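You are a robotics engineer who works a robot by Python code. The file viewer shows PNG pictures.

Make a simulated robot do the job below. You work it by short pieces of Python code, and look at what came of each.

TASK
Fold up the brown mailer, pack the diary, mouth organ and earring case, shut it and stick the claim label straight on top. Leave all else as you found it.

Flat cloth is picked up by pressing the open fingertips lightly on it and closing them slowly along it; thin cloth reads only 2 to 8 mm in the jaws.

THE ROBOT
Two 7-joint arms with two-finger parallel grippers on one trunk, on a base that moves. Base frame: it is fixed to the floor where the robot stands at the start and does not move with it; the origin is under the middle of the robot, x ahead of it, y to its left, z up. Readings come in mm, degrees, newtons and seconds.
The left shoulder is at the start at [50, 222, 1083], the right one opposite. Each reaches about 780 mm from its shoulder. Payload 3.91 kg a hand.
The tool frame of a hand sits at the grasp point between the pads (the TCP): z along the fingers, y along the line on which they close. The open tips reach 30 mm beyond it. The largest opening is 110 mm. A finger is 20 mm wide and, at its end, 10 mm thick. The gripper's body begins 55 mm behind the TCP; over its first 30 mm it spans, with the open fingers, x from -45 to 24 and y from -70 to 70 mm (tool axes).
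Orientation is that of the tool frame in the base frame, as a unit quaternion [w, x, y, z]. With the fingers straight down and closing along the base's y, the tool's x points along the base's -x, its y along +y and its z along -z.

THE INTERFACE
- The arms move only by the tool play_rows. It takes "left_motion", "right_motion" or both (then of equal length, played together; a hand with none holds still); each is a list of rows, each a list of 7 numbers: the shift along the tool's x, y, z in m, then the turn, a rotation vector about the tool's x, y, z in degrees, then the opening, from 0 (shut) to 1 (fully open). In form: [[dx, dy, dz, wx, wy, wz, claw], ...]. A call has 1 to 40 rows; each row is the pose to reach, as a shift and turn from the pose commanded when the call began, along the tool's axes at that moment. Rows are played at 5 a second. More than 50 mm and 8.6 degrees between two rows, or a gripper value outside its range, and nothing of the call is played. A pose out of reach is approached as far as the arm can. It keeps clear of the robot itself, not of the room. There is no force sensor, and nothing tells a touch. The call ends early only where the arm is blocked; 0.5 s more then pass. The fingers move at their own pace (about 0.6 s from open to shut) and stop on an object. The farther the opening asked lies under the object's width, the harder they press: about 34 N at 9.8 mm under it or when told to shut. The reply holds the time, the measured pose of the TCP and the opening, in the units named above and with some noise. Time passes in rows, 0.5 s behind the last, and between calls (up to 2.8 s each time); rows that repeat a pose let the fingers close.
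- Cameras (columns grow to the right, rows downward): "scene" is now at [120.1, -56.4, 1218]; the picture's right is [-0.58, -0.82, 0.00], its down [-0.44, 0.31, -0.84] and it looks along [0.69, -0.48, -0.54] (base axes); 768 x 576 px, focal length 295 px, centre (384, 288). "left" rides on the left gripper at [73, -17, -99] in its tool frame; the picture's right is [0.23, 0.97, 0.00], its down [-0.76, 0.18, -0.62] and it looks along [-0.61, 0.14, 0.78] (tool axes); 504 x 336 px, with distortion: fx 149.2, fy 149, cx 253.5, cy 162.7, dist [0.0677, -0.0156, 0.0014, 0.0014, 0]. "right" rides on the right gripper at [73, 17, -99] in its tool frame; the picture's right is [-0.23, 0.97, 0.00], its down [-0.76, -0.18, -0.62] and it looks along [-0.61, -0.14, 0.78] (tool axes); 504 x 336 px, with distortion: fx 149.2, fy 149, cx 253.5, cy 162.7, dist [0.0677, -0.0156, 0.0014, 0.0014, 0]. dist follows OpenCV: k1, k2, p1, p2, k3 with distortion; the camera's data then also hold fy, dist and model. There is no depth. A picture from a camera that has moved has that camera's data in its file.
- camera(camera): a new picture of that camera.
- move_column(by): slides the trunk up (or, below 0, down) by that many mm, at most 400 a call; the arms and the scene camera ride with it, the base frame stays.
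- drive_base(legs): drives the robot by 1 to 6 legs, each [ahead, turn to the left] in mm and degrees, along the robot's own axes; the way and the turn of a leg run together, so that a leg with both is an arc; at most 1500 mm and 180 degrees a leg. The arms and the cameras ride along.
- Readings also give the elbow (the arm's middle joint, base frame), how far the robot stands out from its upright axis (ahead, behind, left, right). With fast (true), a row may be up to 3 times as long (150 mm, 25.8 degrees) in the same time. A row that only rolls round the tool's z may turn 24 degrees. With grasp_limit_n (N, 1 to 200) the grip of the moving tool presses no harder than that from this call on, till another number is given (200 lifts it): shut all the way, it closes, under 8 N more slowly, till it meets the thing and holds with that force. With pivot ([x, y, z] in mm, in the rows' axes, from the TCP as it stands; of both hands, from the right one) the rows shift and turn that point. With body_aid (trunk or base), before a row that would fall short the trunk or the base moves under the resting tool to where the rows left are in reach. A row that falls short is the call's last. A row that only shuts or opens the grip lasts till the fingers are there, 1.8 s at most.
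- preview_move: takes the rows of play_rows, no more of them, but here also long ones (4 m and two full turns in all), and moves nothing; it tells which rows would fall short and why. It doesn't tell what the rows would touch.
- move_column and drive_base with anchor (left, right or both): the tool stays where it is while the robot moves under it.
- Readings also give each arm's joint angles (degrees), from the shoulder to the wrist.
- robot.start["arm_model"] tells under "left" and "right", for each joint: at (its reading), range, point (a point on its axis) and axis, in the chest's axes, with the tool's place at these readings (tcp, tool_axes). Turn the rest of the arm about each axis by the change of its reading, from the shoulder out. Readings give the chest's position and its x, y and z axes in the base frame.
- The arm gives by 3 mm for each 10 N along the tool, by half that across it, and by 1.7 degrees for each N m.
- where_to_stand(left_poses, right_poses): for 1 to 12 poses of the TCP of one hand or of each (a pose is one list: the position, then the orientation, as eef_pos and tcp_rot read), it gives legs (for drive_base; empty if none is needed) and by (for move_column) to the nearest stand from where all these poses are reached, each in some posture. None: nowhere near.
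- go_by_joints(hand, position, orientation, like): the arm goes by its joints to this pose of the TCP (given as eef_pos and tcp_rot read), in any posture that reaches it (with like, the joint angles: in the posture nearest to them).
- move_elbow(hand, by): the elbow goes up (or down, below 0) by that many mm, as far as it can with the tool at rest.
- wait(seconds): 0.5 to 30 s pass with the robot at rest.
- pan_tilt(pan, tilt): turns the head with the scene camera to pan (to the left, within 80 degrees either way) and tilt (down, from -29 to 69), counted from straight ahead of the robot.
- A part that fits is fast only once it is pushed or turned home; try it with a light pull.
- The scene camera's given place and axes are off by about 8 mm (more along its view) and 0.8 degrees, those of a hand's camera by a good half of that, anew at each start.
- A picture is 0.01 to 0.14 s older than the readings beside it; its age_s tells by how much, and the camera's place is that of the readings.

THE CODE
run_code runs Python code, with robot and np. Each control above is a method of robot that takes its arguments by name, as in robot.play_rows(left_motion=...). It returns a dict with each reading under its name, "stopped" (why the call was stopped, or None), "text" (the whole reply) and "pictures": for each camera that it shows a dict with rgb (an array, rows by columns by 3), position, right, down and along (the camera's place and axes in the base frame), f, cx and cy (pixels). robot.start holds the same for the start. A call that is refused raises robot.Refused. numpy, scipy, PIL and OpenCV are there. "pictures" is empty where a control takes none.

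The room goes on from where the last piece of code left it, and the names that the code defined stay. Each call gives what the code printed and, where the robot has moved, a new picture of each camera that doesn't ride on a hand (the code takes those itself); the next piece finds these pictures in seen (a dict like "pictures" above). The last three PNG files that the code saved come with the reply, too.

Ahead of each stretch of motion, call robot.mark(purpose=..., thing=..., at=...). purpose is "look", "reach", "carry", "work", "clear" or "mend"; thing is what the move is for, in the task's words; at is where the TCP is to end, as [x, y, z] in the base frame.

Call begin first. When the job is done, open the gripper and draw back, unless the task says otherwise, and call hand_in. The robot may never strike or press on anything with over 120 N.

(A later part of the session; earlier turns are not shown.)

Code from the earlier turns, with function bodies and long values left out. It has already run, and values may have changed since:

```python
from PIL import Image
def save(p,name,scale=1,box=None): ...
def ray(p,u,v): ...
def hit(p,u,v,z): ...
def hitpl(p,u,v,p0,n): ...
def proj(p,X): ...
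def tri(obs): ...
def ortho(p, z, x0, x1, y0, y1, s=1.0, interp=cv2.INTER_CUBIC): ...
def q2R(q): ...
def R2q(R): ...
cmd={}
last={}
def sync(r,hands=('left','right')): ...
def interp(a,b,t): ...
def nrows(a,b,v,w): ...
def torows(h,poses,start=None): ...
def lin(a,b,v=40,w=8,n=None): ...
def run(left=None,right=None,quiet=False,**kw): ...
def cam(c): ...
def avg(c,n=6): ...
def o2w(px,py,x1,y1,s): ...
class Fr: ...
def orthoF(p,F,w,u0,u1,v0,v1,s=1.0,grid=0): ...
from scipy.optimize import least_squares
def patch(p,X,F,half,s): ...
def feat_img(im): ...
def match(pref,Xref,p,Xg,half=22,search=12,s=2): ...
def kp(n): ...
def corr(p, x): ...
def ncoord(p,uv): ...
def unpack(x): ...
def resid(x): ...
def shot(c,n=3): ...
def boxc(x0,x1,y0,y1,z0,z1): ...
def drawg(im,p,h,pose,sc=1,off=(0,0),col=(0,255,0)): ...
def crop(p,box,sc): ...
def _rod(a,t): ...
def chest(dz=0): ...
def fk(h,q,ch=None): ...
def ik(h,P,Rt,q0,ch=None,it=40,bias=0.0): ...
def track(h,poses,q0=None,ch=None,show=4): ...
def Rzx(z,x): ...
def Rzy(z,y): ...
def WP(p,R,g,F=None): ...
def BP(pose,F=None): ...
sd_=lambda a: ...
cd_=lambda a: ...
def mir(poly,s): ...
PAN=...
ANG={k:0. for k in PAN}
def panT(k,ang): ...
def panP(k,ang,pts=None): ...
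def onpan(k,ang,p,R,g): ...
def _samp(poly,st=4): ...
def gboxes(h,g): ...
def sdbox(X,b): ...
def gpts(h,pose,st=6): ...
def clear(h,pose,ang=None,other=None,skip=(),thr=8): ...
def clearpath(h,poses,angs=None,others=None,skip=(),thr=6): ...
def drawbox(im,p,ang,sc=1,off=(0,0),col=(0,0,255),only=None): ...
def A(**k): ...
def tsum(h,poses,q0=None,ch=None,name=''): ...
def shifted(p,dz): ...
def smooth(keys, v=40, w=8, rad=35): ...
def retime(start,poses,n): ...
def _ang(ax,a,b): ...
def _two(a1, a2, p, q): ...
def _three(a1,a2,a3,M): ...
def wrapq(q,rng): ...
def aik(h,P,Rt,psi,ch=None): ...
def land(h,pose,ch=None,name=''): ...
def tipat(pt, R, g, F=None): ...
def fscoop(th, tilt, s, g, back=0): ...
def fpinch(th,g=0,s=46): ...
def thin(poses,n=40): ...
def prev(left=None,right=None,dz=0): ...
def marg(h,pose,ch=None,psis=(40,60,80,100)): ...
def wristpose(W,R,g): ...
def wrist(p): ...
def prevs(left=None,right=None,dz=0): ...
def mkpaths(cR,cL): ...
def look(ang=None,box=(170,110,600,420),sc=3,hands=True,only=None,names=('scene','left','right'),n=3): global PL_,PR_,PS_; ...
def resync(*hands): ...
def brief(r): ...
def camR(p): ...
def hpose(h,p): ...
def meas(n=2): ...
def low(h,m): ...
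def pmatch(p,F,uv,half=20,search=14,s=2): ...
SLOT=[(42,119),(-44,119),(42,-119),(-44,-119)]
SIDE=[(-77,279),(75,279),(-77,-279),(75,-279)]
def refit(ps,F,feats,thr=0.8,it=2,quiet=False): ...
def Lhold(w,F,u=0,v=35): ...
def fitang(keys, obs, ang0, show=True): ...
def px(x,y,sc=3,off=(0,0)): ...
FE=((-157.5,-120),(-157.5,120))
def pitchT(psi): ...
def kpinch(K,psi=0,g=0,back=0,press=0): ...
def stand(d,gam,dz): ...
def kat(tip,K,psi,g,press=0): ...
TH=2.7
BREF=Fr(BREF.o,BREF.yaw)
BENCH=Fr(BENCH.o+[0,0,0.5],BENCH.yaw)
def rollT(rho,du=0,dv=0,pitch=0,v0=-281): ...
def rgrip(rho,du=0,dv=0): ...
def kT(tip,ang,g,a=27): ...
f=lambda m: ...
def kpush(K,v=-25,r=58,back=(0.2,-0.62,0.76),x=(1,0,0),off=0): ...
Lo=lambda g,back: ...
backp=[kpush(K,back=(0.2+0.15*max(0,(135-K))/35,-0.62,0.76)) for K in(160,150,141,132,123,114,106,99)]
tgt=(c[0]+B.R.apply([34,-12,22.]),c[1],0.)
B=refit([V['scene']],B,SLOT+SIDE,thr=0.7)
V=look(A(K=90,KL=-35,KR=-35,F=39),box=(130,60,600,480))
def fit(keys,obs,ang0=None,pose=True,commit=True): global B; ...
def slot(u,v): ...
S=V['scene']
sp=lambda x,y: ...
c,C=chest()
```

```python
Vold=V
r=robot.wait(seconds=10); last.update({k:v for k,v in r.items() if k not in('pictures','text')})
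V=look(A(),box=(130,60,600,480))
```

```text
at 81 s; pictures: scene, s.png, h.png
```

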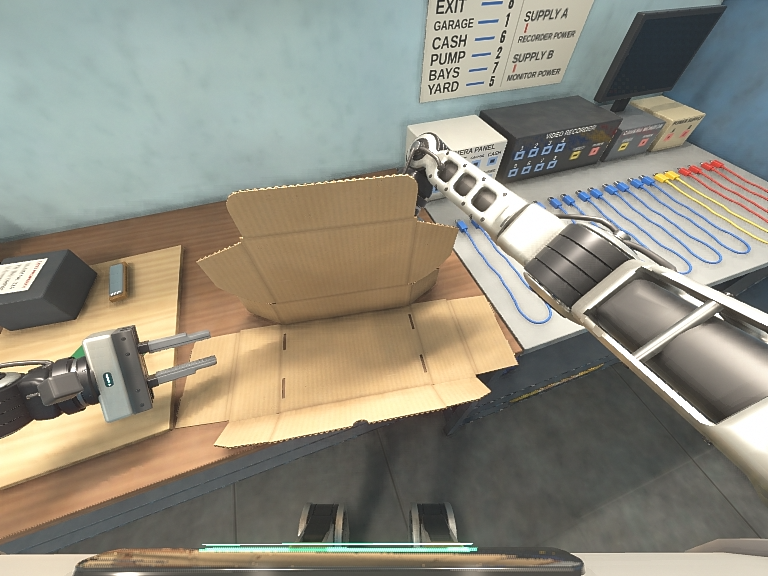

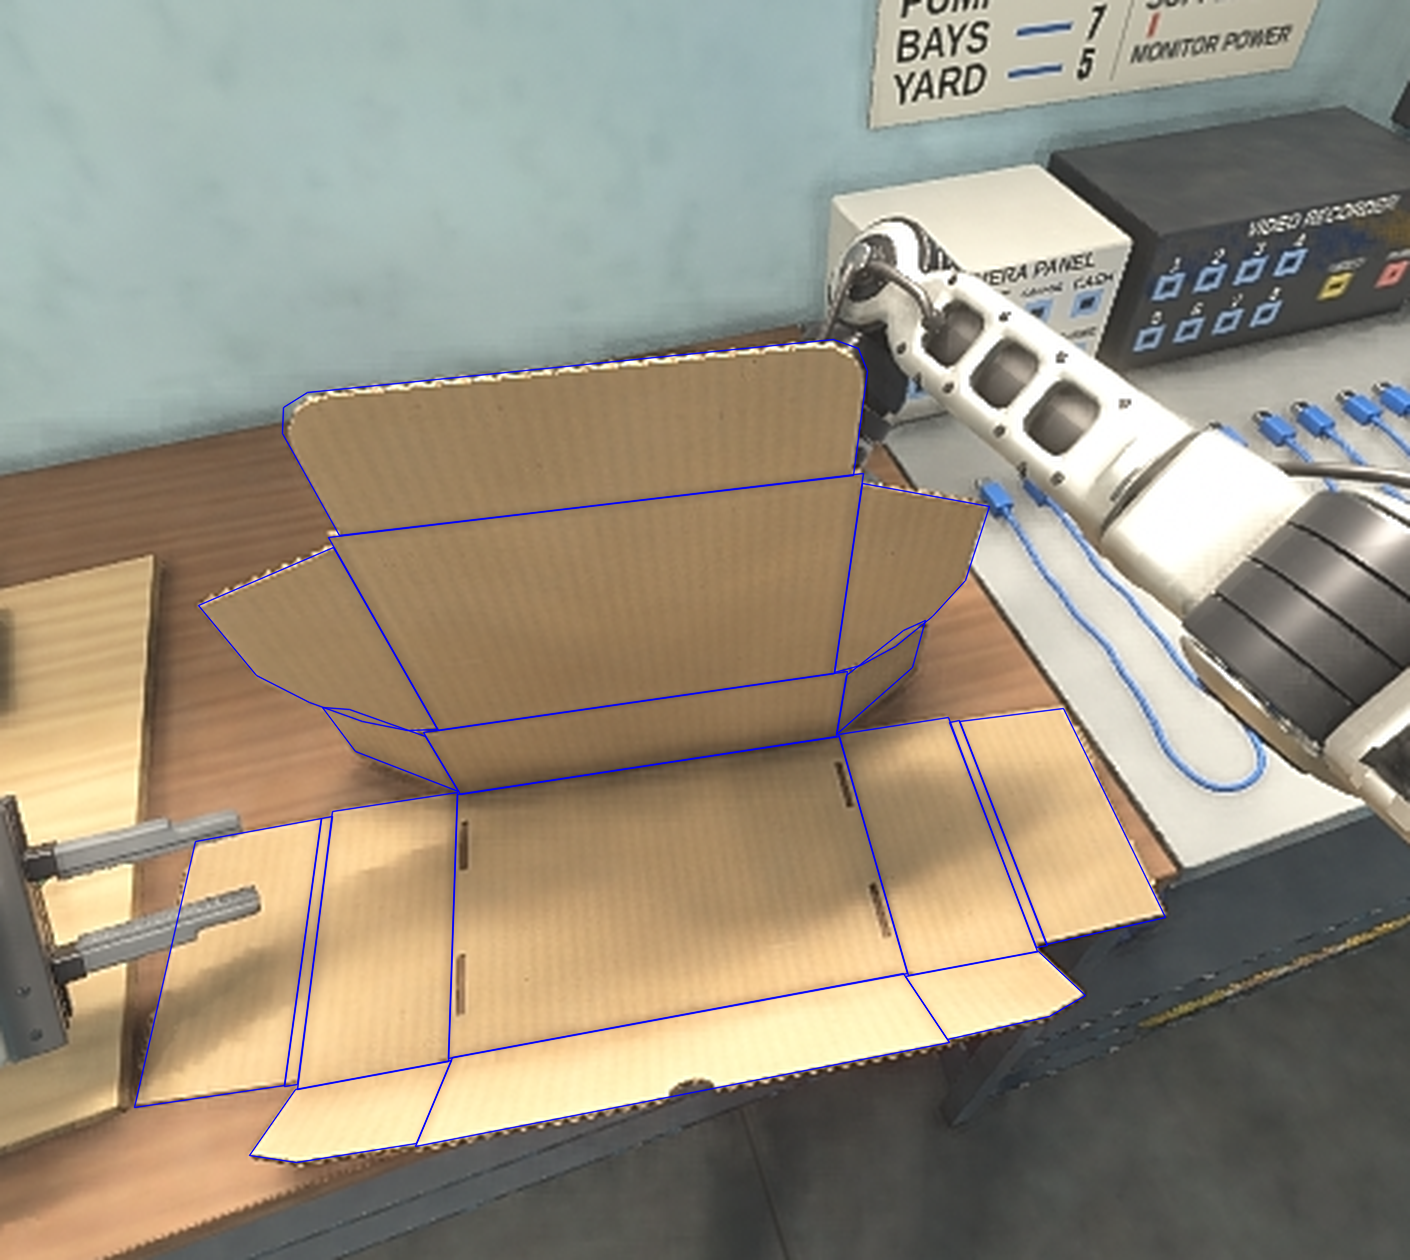

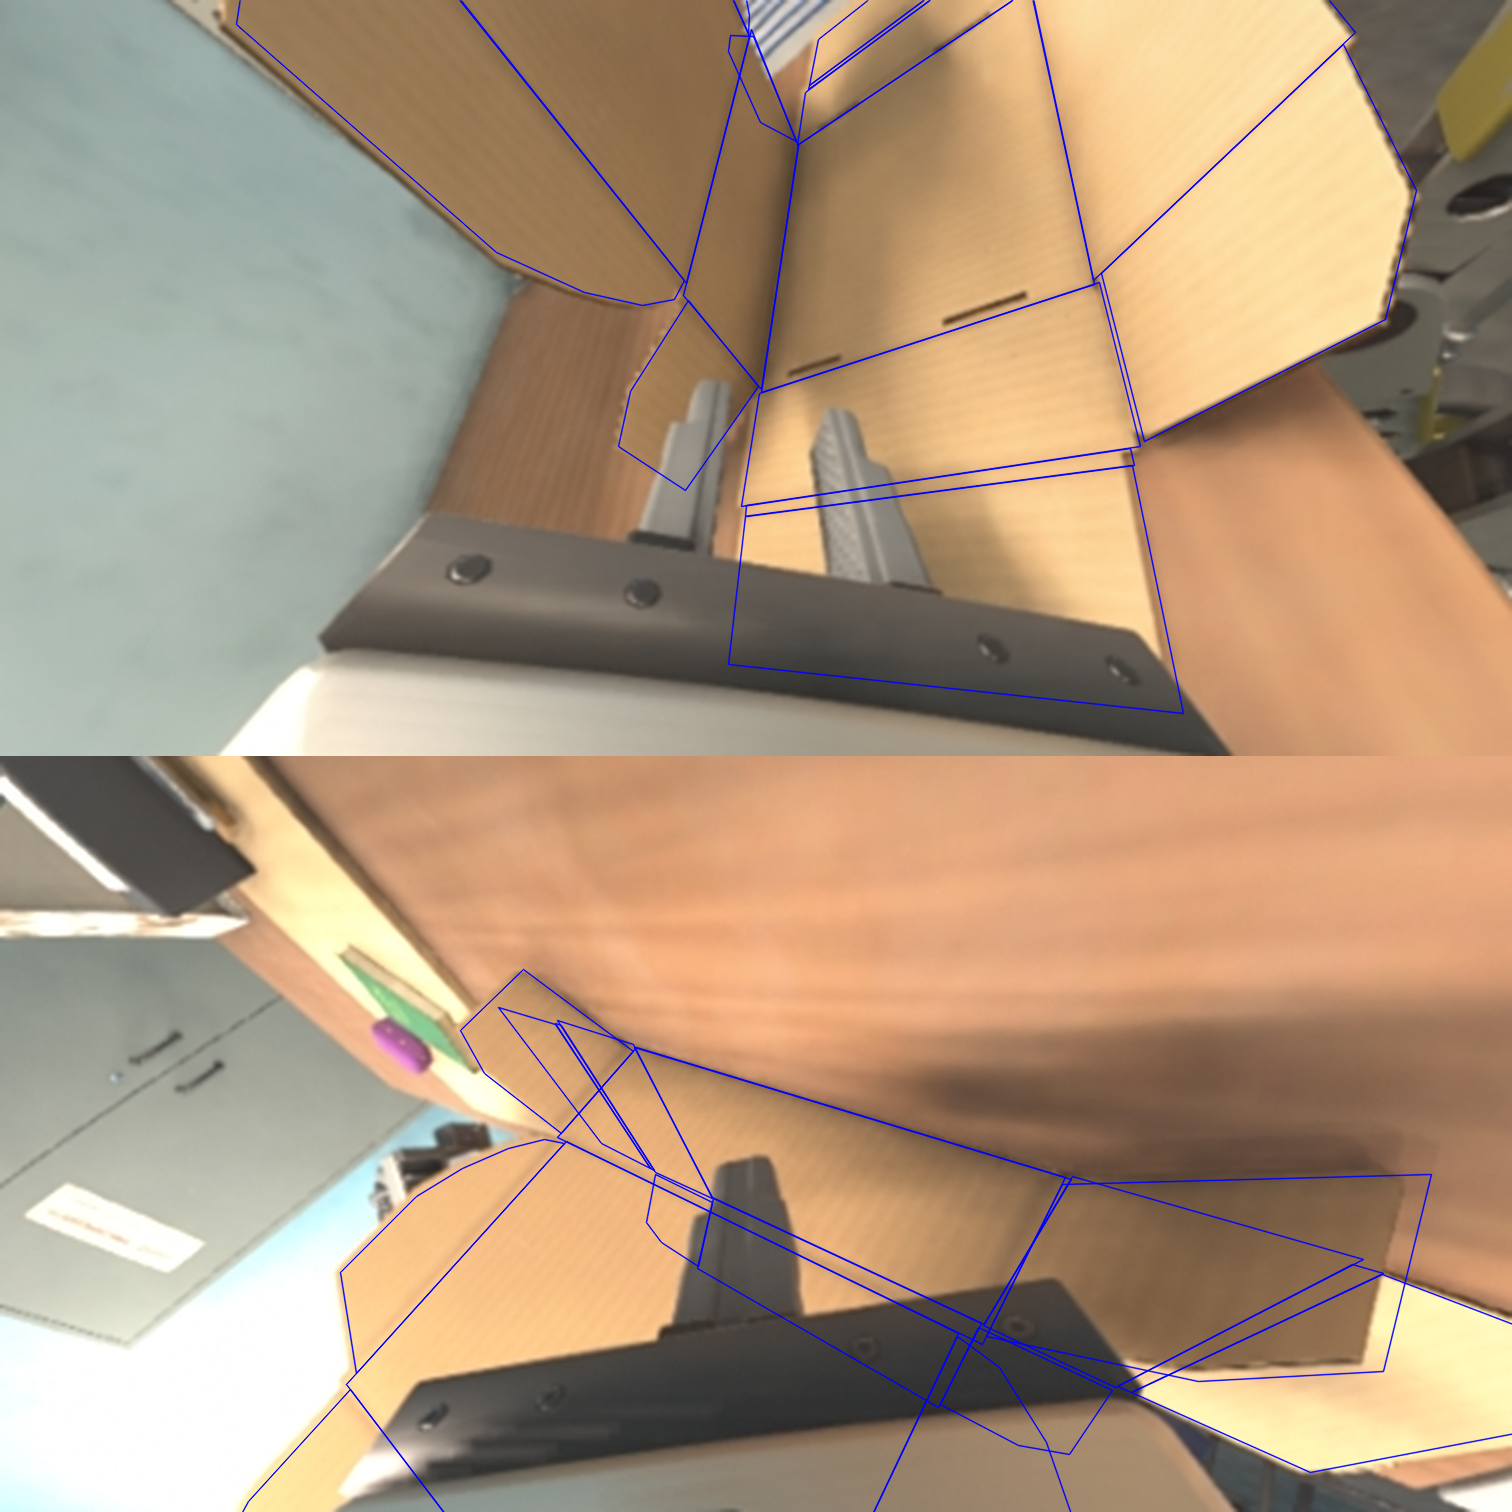

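```python
FING=('tip+','tip-','fin+','fin-')
FS={k:_samp(PAN[k][3],1.5) for k in PAN}
def pushpose(h,k,ang,pt,R,g=0,side=-1,off=0):
    # fingertip over flat point pt of panel k, just touching its outer (side=-1) or inner face
    Rk,t=panT(k,ang); n=side*Rk.apply([0,0,1.]); c=Rk.apply([*pt,0.])+t
    X=R.inv().apply(panP(k,ang,FS[k])+n*TH/2-(c-R.apply([0,0,30.]))); nl=R.inv().apply(n); best=-1e9
    for nm in FING:
        b=gboxes(h,g)[nm]; lo=np.array(b[::2]);hi=np.array(b[1::2])
        with np.errstate(divide='ignore',invalid='ignore'):
            t1=(X-lo)/nl;t2=(X-hi)/nl
        tin=np.nanmax(np.minimum(t1,t2),1);tout=np.nanmin(np.maximum(t1,t2),1); ok=tout>=tin
        if ok.any(): best=max(best,tout[ok].max())
    return WP(c-R.apply([0,0,30.])+n*(best+off),R,g)
def hold(u,v,w,tilt=10,sx=-1):
    R=Rzx([sd_(tilt),0,-cd_(tilt)],[sx,0,0]); return tipat([u,v,w],R,110)
resync('left','right')
c=cmd['left']; hL=hold(14,48,-6)
pl=smooth([c,(B.w([-5,150,95]),interp(c,hL,0.55)[1],70.),hold(14,55,30),hold(14,48,5)],rad=[40,15],v=35)+[hold(14,48,-2),hL]
RF=Rzx([0.12,0.58,-0.8],[0,1,0])
Fs=[46,54,62,70,78,86,95,104,113,122,130,137,142,146]
fp=[pushpose('right','F',A(F=F),(-82-np.interp(F,[46,90,146],[50,54,60]),-62),RF) for F in Fs]
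pre=(fp[0][0]+B.R.apply([-14,0,0]),fp[0][1],0.)
c=cmd['right']
pr=smooth([c,(B.w([135,-235,170]),interp(c,pre,0.15)[1],0.),(B.w([-60,-265,165]),interp(c,pre,0.7)[1],0.),(pre[0]+B.R.apply([-4,-45,62]),pre[1],0.),pre],rad=[50,70,30],v=44)
clearpath('left',pl[:-2],A(),thr=12); clearpath('left',[hL],A(F=146),thr=14)
clearpath('right',pr,A(),pl,thr=14); clearpath('right',fp,[A(F=F) for F in Fs],hL,thr=10)
print(len(pl),len(pr),prevs(pl,pr+fp)); print([B.l(p[0]).round() for p in (fp[0],fp[5],fp[-1])])
```

```text
resync left [1.44 3.43 1.07]
resync right [ 2.21  4.12 -0.68]
left clear: {('tip+', 'bench'): (7.7, 12), ('tip-', 'bench'): (7.7, 12), ('tip+', 'base'): (5.2, 12), ('tip-', 'base'): (5.2, 12), ('tip+', 'SL'): (11.8, 12)}
left clear: {('tip+', 'bench'): (-3.3, 0), ('tip-', 'bench'): (-3.3, 0), ('tip+', 'base'): (-4.9, 0), ('tip-', 'base'): (-4.9, 0), ('fin+', 'F'): (13.7, 0), ('fin-', 'F'): (13.7, 0), ('tip+', 'SL'): (10.1, 0)}
right clear: {('fin+', 'F'): (13.0, 15), ('bulge', 'FR'): (4.5, 16)}
right clear: {('fin+', 'F'): (-0.3, 0), ('bulge', 'FR'): (2.2, 0), ('tip+', 'F'): (-0.6, 9), ('tip-', 'F'): (4.5, 13)}
15 17 left hand would fall short: row 8..31 (row 8: joint 2 at its end ; short by 4.0 mm and 2.0 degrees; another posture of the arm reaches the last pose; )
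right hand would fall short: row 15 (row 15: joint 4 at its end ; short by 12.0 mm and 2.0 degrees; another posture of the arm reaches the last pose; )
[array([-148.,  -79.,   32.]), array([-104.,  -79.,   75.]), array([-42., -79.,  65.])]
at 81 s; pictures: scene
```

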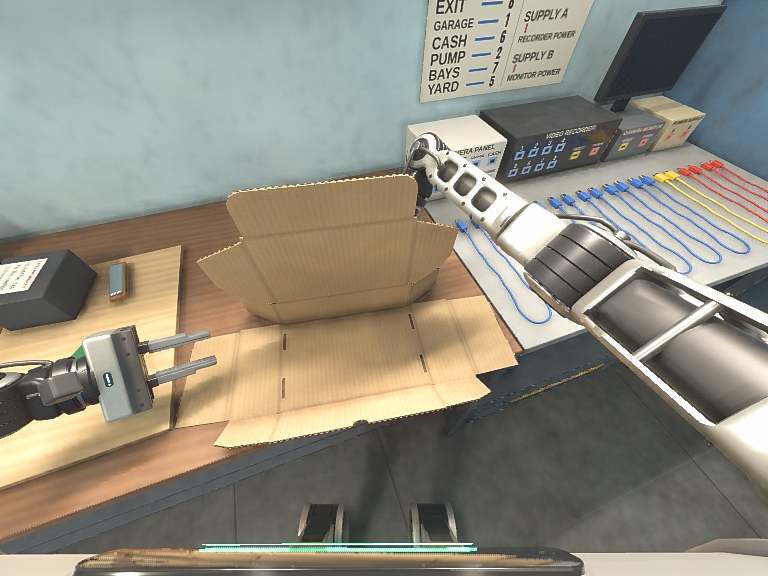

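```python
for h in('left','right'): cmd[h]=(np.array(last[h+'_eef_pos']),cmd[h][1],cmd[h][2])
print('elbows',B.l(last['left_elbow']),B.l(last['right_elbow']),wrist(cmd['left']),wrist(hL))
c=cmd['left']
for via,f_ in(([-5,150,95],0.3),([10,130,70],0.25),([20,110,60],0.35),([0,100,65],0.15),([20,160,60],0.4)):
    pl=smooth([c,(B.w(via),interp(c,hL,f_)[1],50.),hold(14,55,30),hold(14,48,5)],rad=[40,15],v=35)+[hold(14,48,-2),hL]
    print(via,f_,len(pl),prevs(pl)[:110]); clearpath('left',pl[:-4],A(),thr=8)
RF=Rzx([0.05,0.62,-0.78],[0,1,0])
fp=[pushpose('right','F',A(F=F),(-82-np.interp(F,[46,90,146],[53,55,60]),-55),RF) for F in Fs]
pre=(fp[0][0]+B.R.apply([-14,0,0]),fp[0][1],0.)
c=cmd['right']
pr=smooth([c,(B.w([135,-235,160]),interp(c,pre,0.15)[1],0.),(B.w([-60,-255,135]),interp(c,pre,0.75)[1],0.),(pre[0]+B.R.apply([-2,-50,58]),pre[1],0.),pre],rad=[50,70,30],v=44)
print(len(pr),prevs(right=pr+fp)); clearpath('right',pr,A(),thr=14); clearpath('right',fp,[A(F=F) for F in Fs],hL,thr=10)
```

```text
elbows [-266.66  518.51  307.3 ] [ -77.92 -248.79  255.5 ] [-61.29 401.92 141.  ] [-24.2   48.   212.39]
[-5, 150, 95] 0.3 15 every row is in reach
left clear: {}
[10, 130, 70] 0.25 15 every row is in reach
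left clear: {('wr', 'DL'): (3.4, 6), ('wr', 'lid'): (7.2, 8), ('wr', 'tuck'): (7.8, 8)}
[20, 110, 60] 0.35 15 every row is in reach
left clear: {('bulge', 'DL'): (1.5, 4), ('wr', 'DL'): (-2.5, 6), ('bulge', 'lid'): (3.6, 6), ('wr', 'lid'): (2.2, 7), ('wr', 'tuck'): (4.1, 8)}
[0, 100, 65] 0.15 16 every row is in reach
left clear: {}
[20, 160, 60] 0.4 15 every row is in reach
left clear: {('bulge', 'DL'): (1.9, 5), ('wr', 'DL'): (-1.2, 7), ('wr', 'lid'): (3.1, 8)}
17 every row is in reach
right clear: {('tip+', 'F'): (12.9, 14), ('fin+', 'F'): (12.7, 15), ('body', 'F'): (9.3, 16), ('bulge', 'F'): (8.9, 16), ('body', 'FR'): (10.5, 16), ('bulge', 'FR'): (-0.9, 16)}
right clear: {('fin+', 'F'): (-0.3, 0), ('body', 'F'): (8.1, 0), ('bulge', 'F'): (7.9, 0), ('body', 'FR'): (9.3, 0), ('bulge', 'FR'): (-1.9, 0), ('tip+', 'F'): (-0.4, 11), ('tip-', 'F'): (4.6, 13)}
at 81 s; pictures: scene
```

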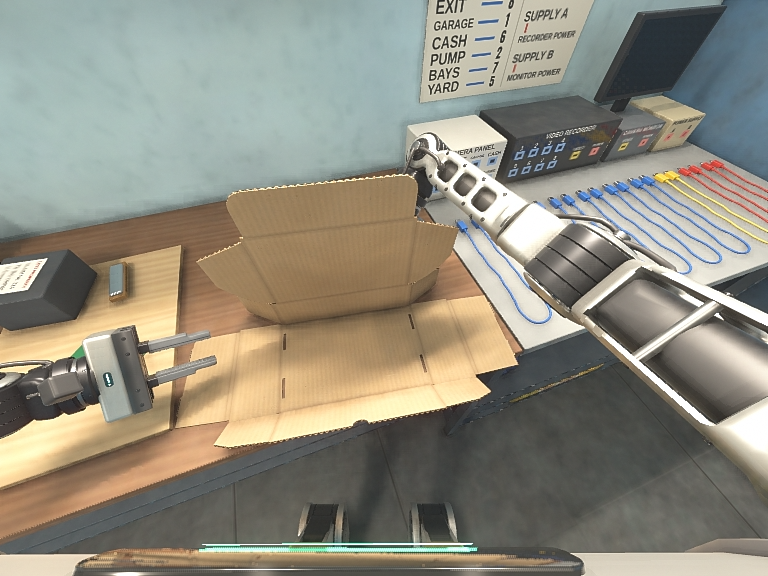

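```python
c=cmd['left']
pl=smooth([c,(B.w([-2,110,72]),interp(c,hL,0.2)[1],50.),hold(14,55,30),hold(14,48,5)],rad=[40,15],v=35)+[hold(14,48,-2),hL]
fpose=lambda F:pushpose('right','F',A(F=F),(-82-np.interp(F,[46,90,146],[62,58,60]),-55),RF)
fp=[fpose(F) for F in Fs]
pre=(fp[0][0]+B.R.apply([-14,0,0]),fp[0][1],0.)
c=cmd['right']
pr=smooth([c,(B.w([135,-235,160]),interp(c,pre,0.15)[1],0.),(B.w([-60,-255,135]),interp(c,pre,0.75)[1],0.),(pre[0]+B.R.apply([-2,-50,52]),pre[1],0.),pre],rad=[50,70,30],v=44)
clearpath('left',pl[:-4],A(),pr,thr=10); clearpath('right',pr,A(),thr=12)
t=prevs(pl,pr+fp); print(t,len(pl),len(pr))
if t.startswith('every'):
    robot.mark(purpose='work',thing='brown mailer: press the front wall over',at=fp[-1][0].tolist())
    r=run(pl,pr+fp)
    V=look(A(F=146),box=(130,130,600,500))
```

```text
left clear: {('wr', 'DL'): (9.9, 8), ('wr', 'lid'): (9.8, 8)}
right clear: {('bulge', 'FR'): (10.1, 16)}
every row is in reach 16 17
left B [ 9.9 49.4 32.7] err [1.2 1.4 7.4] rot [ 0.  -0.9  0.6] open 107.5 q [46, 32, -76, 116, -138, 95, -92]
right B [-42.7 -74.8  67.1] err [-2.6 -1.2  2.2] rot [0.4 0.5 0.5] open 0.0 q [30, 39, -54, 117, -109, 69, -44]
t 87.6 stopped None chest [105.9, -429.4, 1202.3]
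at 88 s; pictures: scene, s.png, h.png
```

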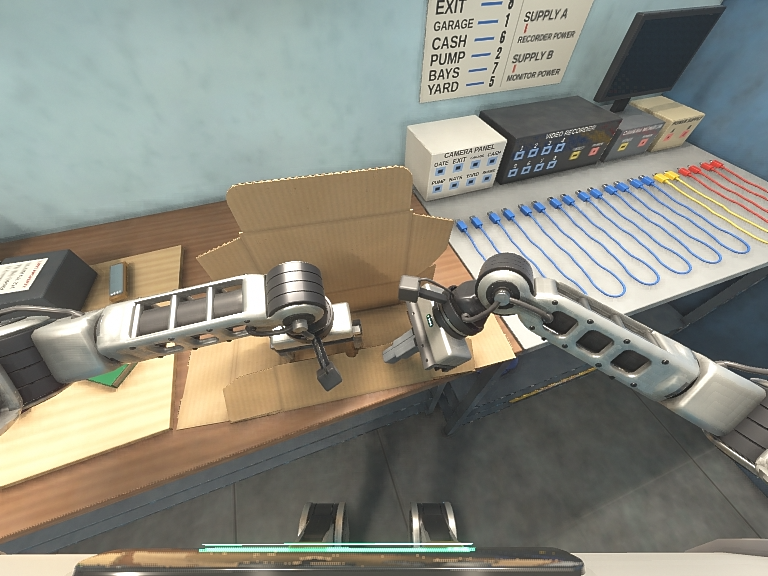

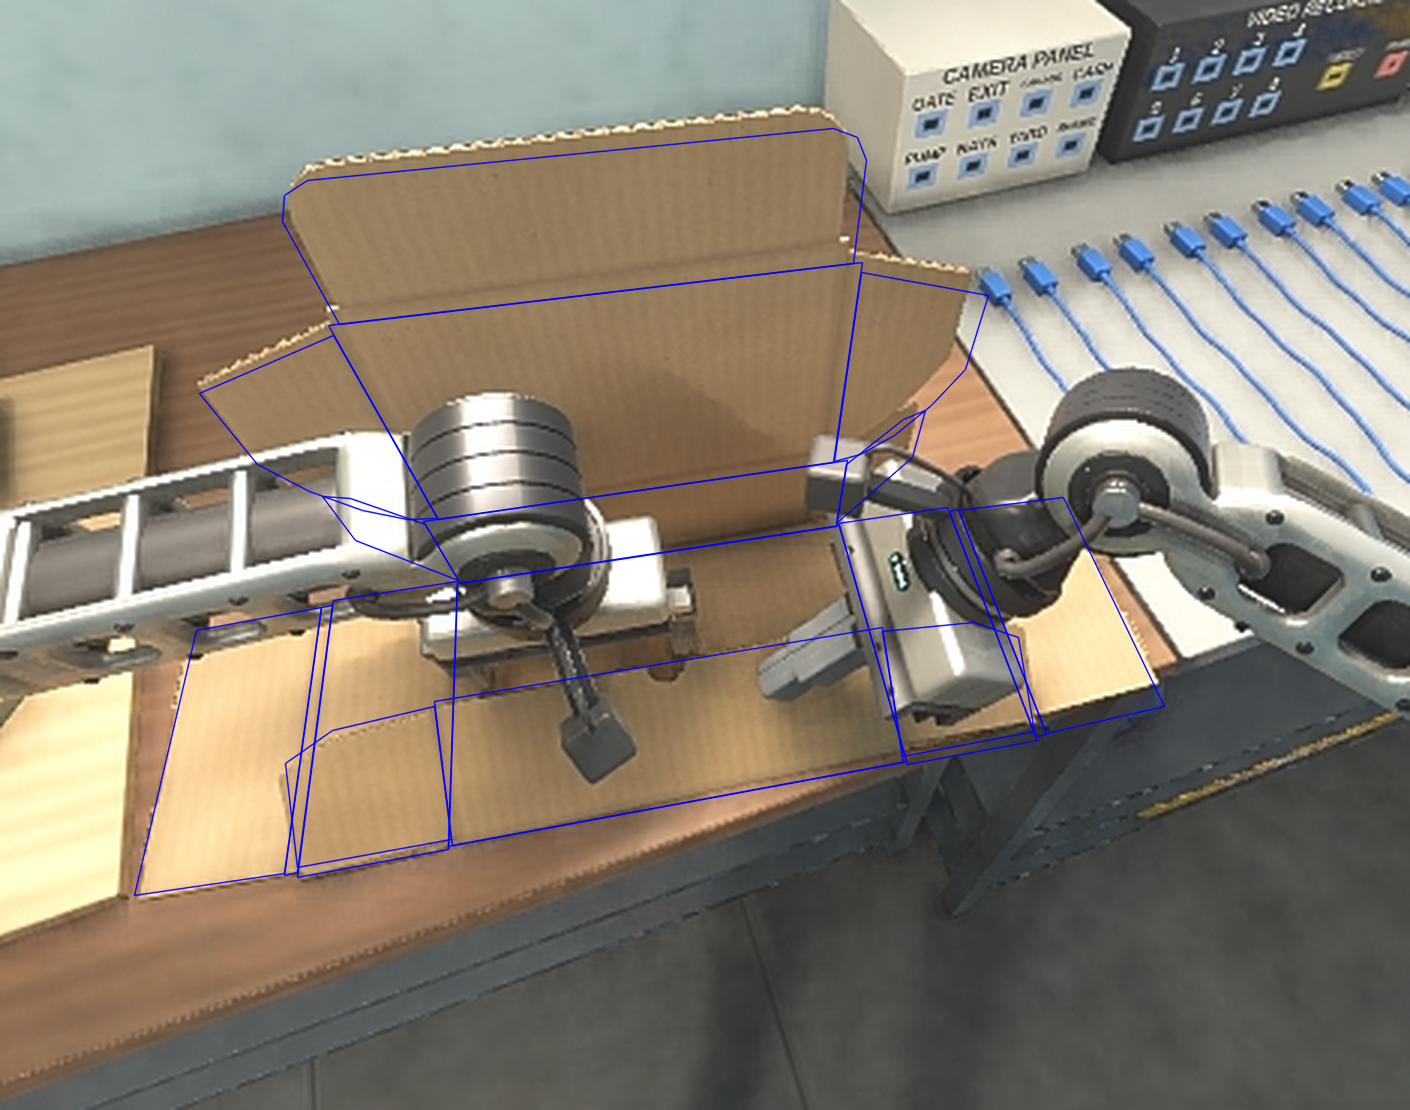

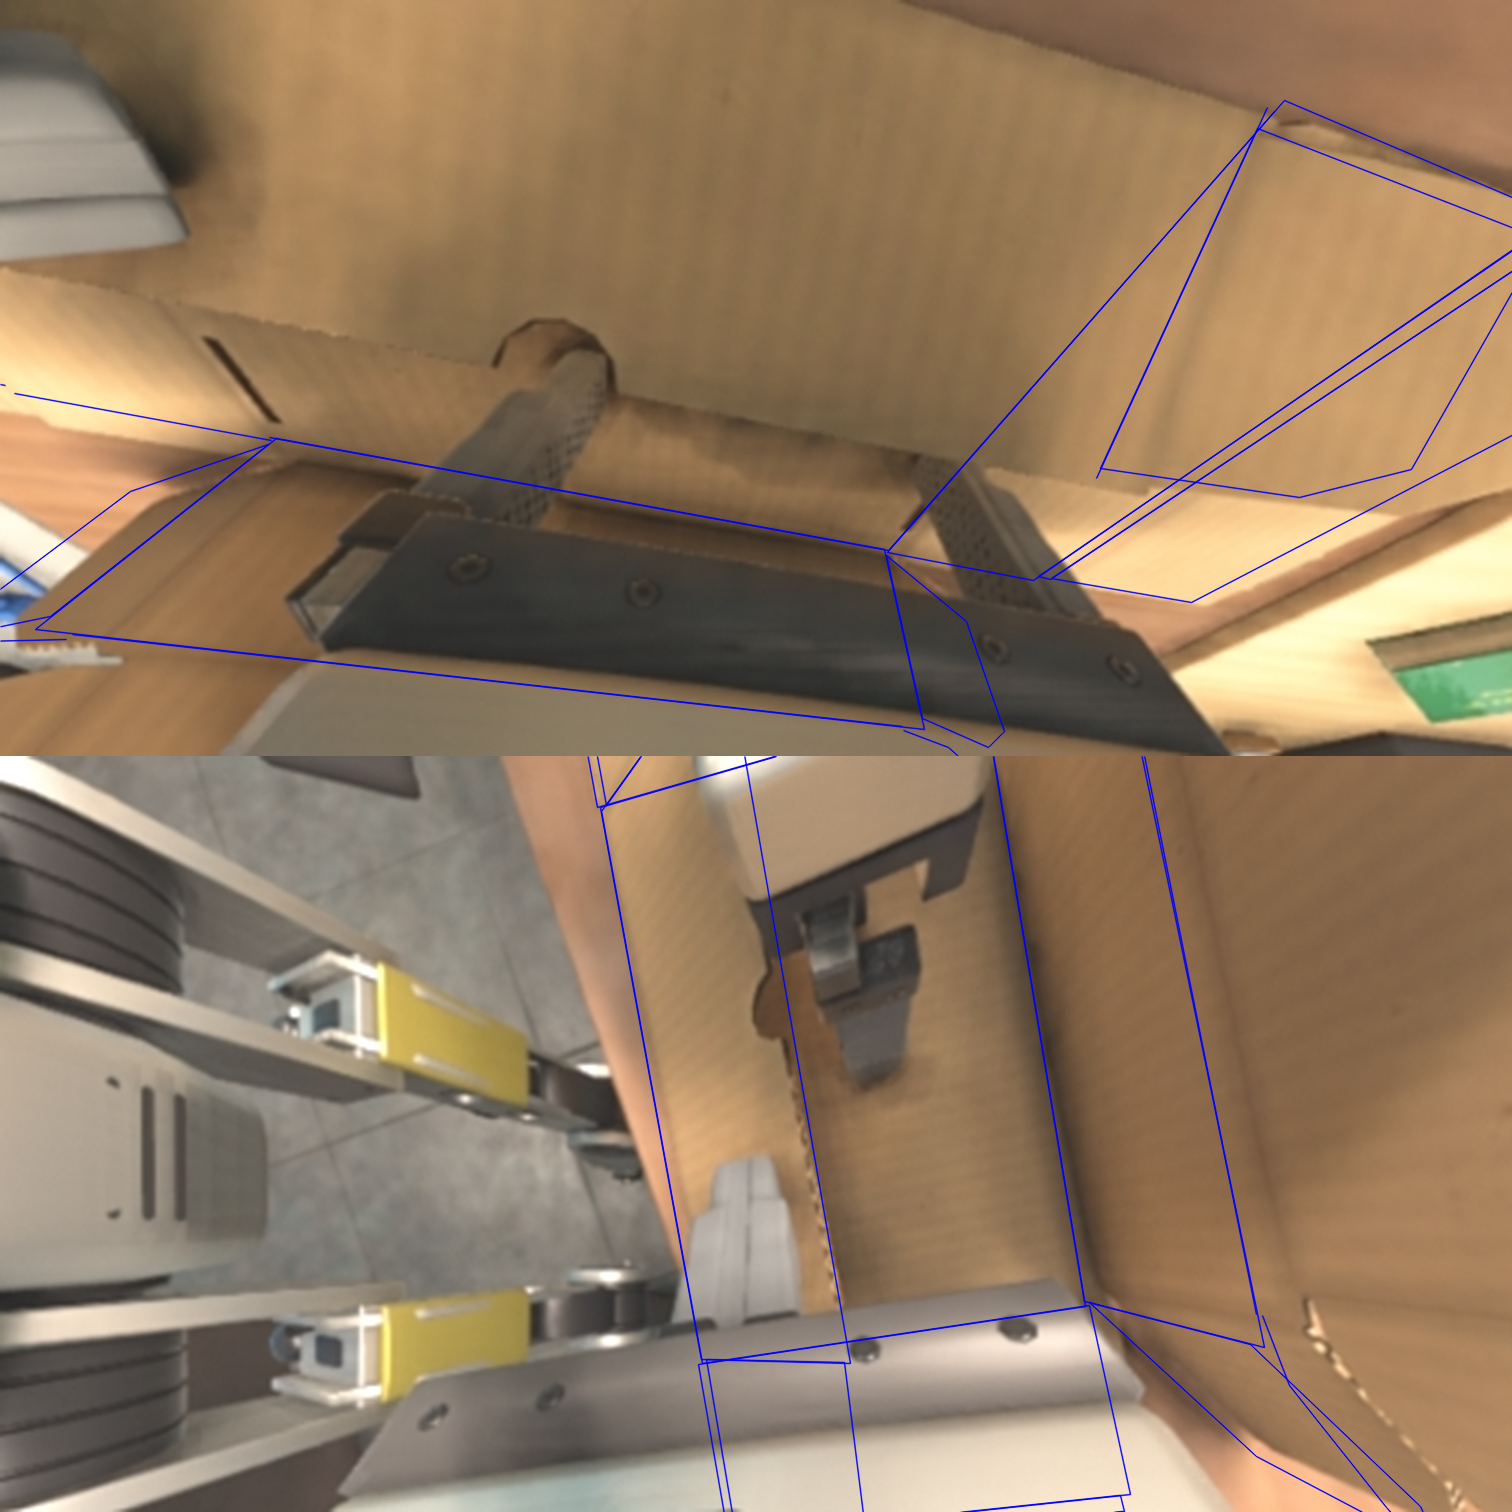

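```python
B=Fr(B.w([2.5,0,0]),B.yaw+1.0)
robot.mark(purpose='work',thing='brown mailer: press the front wall over',at=fpose(147)[0].tolist())
r=run(right=[fpose(147)])
r=robot.wait(seconds=3); brief(r)
Vp=look(names=('scene',))
bk=[fpose(F) for F in(138,127,115,102,89,76,66)]
robot.mark(purpose='clear',thing='brown mailer: front wall',at=bk[-1][0].tolist())
r=run(right=bk)
V=look(A(F=85,K=92),box=(130,130,600,500))
Image.fromarray(crop(Vp['scene'],(160,280,540,460),3)).save('peak.png')
```

```text
left B [ 8.5 49.3 32.8] err [1.4 1.4 7.5] rot [-0.  -0.9  0.6] open 107.5 q [46, 32, -76, 116, -138, 95, -92]
right B [-43.1 -73.5  67.2] err [-4.   0.2  3.2] rot [-0.   0.5  0.3] open 0.0 q [31, 38, -54, 116, -108, 70, -45]
t 88.4 stopped None chest [105.9, -429.3, 1202.2]
left B [ 8.5 49.2 32.7] err [1.4 1.3 7.4] rot [-0.  -0.9  0.7] open 107.5 q [46, 32, -76, 116, -138, 95, -92]
right B [-43.  -73.6  67.3] err [-3.8  0.   3.3] rot [-0.1  0.4  0.1] open 0.0 q [31, 38, -54, 116, -108, 70, -45]
t 91.4 stopped None chest [105.9, -429.3, 1202.2]
left B [ 8.6 49.3 32.7] err [1.5 1.4 7.4] rot [-0.  -0.7  0.6] open 107.5 q [46, 32, -76, 116, -138, 95, -92]
right B [-128.8  -75.    69. ] err [ 0.2 -1.3  1.3] rot [-0.2  0.2  0. ] open 0.0 q [21, 48, -56, 134, -117, 66, -38]
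t 93.3 stopped None chest [106.4, -429.8, 1204.4]
at 93 s; pictures: scene, s.png, h.png, peak.png
```

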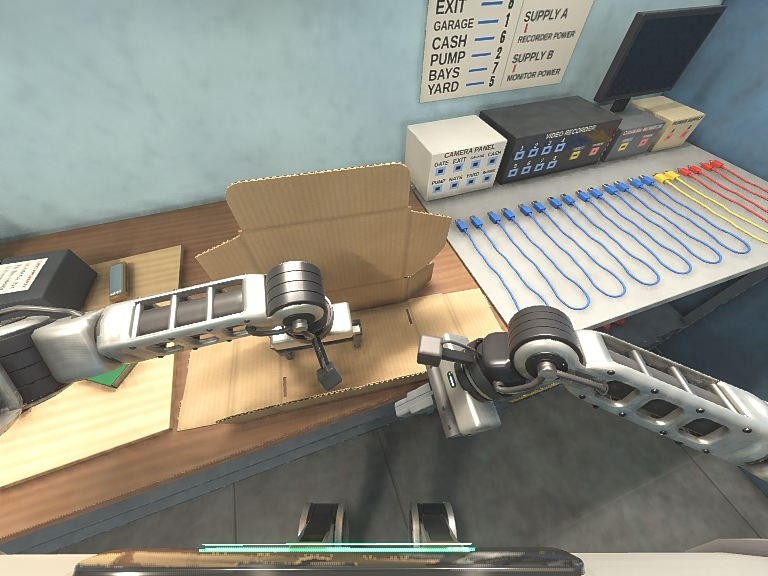

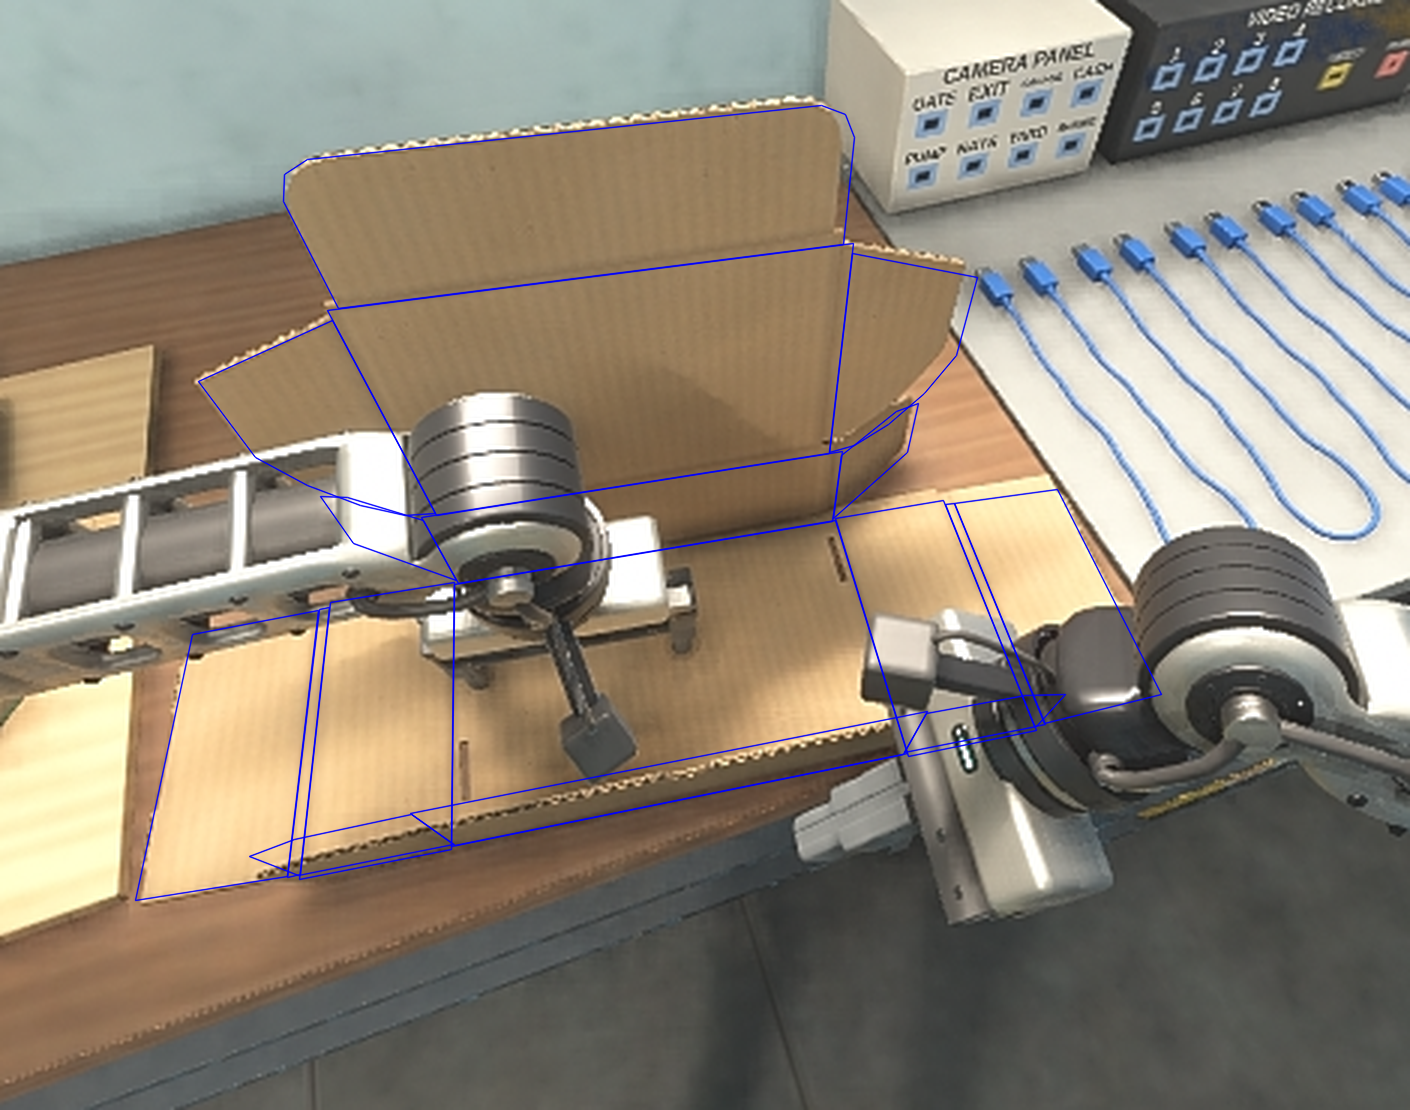

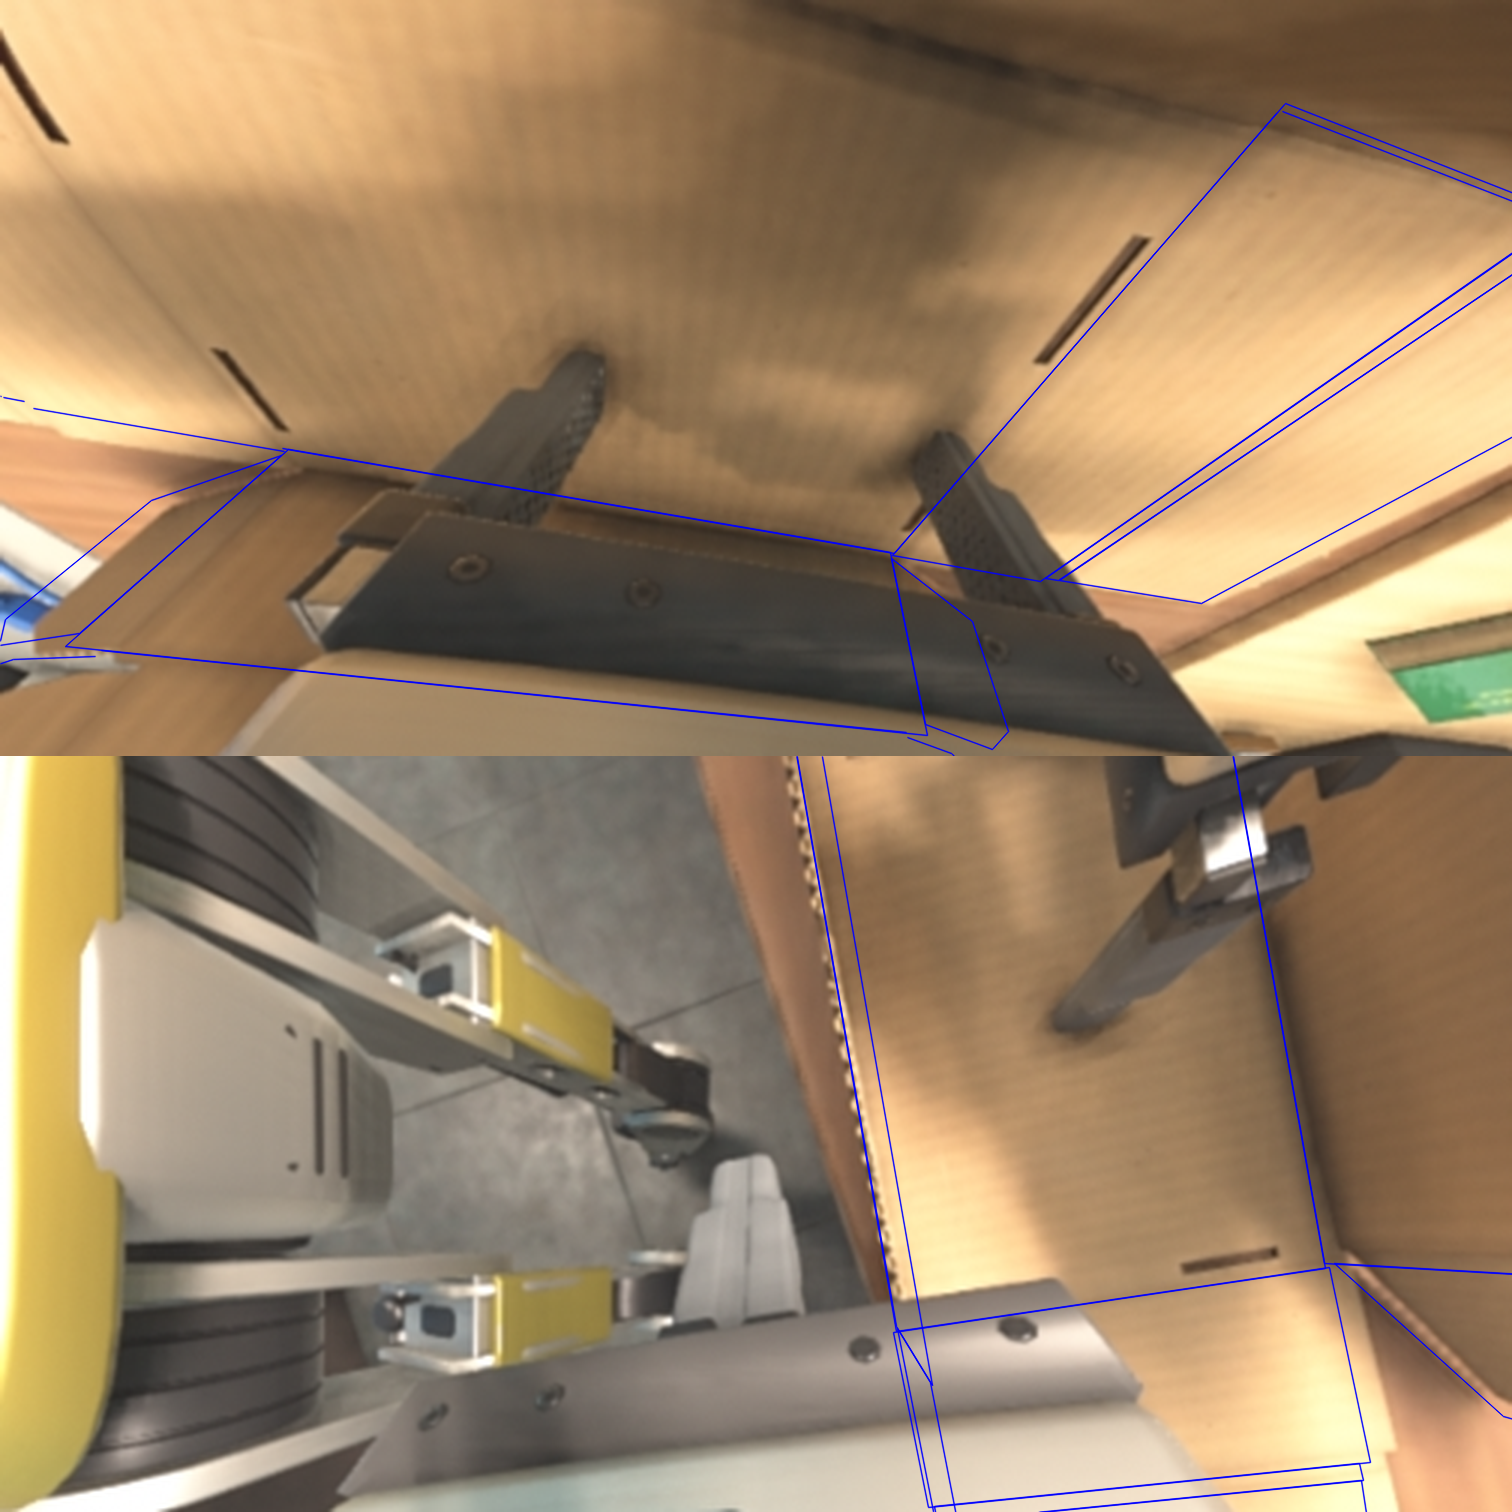

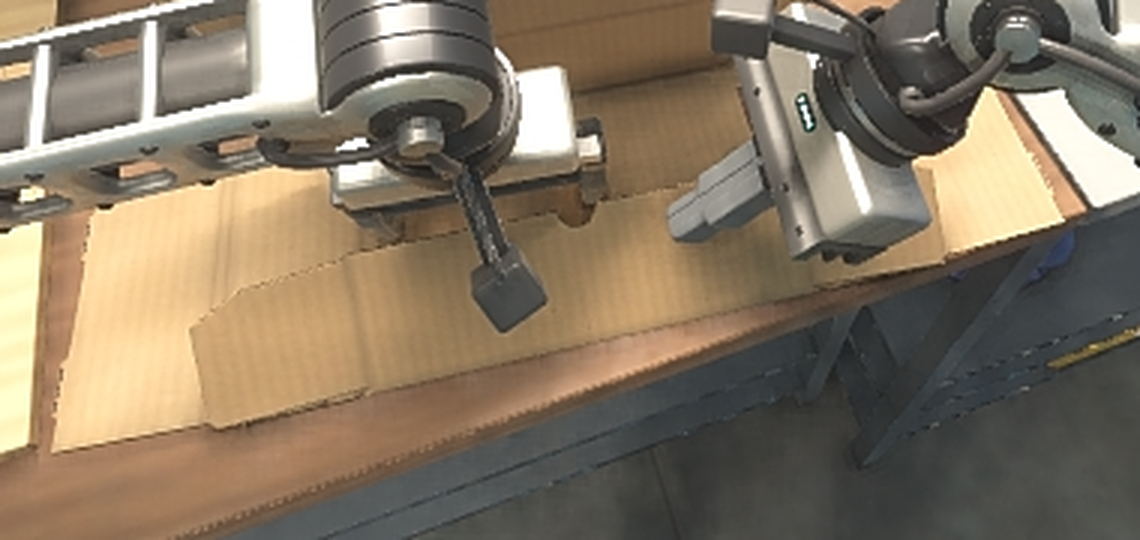

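```python
S=V['scene']; sp=lambda x,y:px(x,y,3,(130,130)); Lc=V['left'];Rc=V['right']
ANG.update(F=78,K=92)
fit(['F','K','KR'],[(S,sp(464,771),'base',slot(-44,119)),(S,sp(838,559),'base',slot(42,-119)),(S,sp(136,901),'IL',(-77.5,280.5)),(S,sp(1050,477),'IR',(75,-280.5)),
 (S,sp(600,788),'F',*FE),(S,sp(800,745),'F',*FE),(S,sp(195,378),'DL',(283,180.5)),(S,sp(965,263),'DR',(283,-180.5)),(S,sp(912,398),'KR',(137,-200)),
 (Lc,px(1093,300),'base',slot(-44,119)),(Lc,px(250,389),'base',slot(42,-119)),(Lc,px(27,87),'base',slot(-44,-119)),
 (Rc,px(1230,504),'base',slot(42,-119)),(Rc,px(800,70),'F',*FE),(Rc,px(850,330),'F',*FE),(Rc,px(893,520),'F',*FE)])
def earR(e,s=-1,front=False):
    # hand leaning outward; past 70 degrees it swings round with the ear
    d=-1 if front else 1
    yaw=np.interp(e,[-35,20,70,150],[22,8,0,-52])*d if not front else np.interp(e,[0,70,150],[-12,0,22])
    tilt=np.interp(e,[-35,60,150],[48,47,42]) if not front else 38
    back=np.array([sd_(yaw)*sd_(tilt),s*cd_(yaw)*sd_(tilt),cd_(tilt)])
    return Rzx(-back,[0,0,1])
def kear(e,s=-1,off=0):
    k='KR' if s<0 else 'KL'; h='right' if s<0 else 'left'
    rad=np.interp(e,[-35,20,60,150],[66,64,58,56]); ht=np.interp(e,[-35,60,150],[30,26,26])
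    return pushpose(h,k,A(**{k:e}),(80+ht,s*(122.5+rad)),earR(e,s),off=off)
Es=[-33,-20,-5,10,25,40,55,70,82,94,106,118,130,140,150]
ep=[kear(e) for e in Es]
pre=kear(-33,off=14)
c=cmd['right']
pr=smooth([c,(B.w([-125,-150,125]),c[1],0.),(B.w([-60,-265,115]),interp(c,pre,0.4)[1],0.),(pre[0]+B.R.apply([0,-42,28]),pre[1],0.),pre],rad=[40,70,25],v=44)
clearpath('right',pr,A(),cmd['left'],thr=12); clearpath('right',ep,[A(KR=e) for e in Es],cmd['left'],thr=12)
print([nrows(a,b,49,8.5) for a,b in zip(ep,ep[1:])],len(pr),prevs(right=pr+ep)); print([B.l(p[0]).round() for p in (ep[0],ep[5],ep[-1])])
```

```text
move [4.  0.6 1.3] {'F': 77.0, 'K': 91.2, 'KR': -31.4} res [-0.8  0.8  0.4  0.9  1.5 -0.4  0.7  1.5  1.9  1.3 -0.1  0.4  0.1 -0.  -0.8 -0.5  0.6  0.8 -0.3 -0.1 -5.4  3.9  1.1 -0.9 -1.2 -1.2 -0.2]
right clear: {('tip-', 'KR'): (8.5, 9)}
right clear: {('tip-', 'KR'): (-0.3, 3), ('fin-', 'KR'): (-1.2, 1), ('tip+', 'KR'): (-0.0, 12), ('fin+', 'KR'): (10.5, 1), ('cam', 'DR'): (-3.9, 6), ('cam', 'lid'): (5.9, 14)}
[1, 1, 1, 1, 1, 1, 1, 1, 1, 1, 1, 1, 1, 1] 11 right hand would fall short: row 10..12 (row 10: the arm is stretched; short by 20.0 mm and 1.0 degrees; another posture of the arm reaches the last pose; )
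[array([ 139., -188.,   50.]), array([  51., -199.,   45.]), array([ 27., -91.,  46.])]
at 93 s; pictures: scene
```

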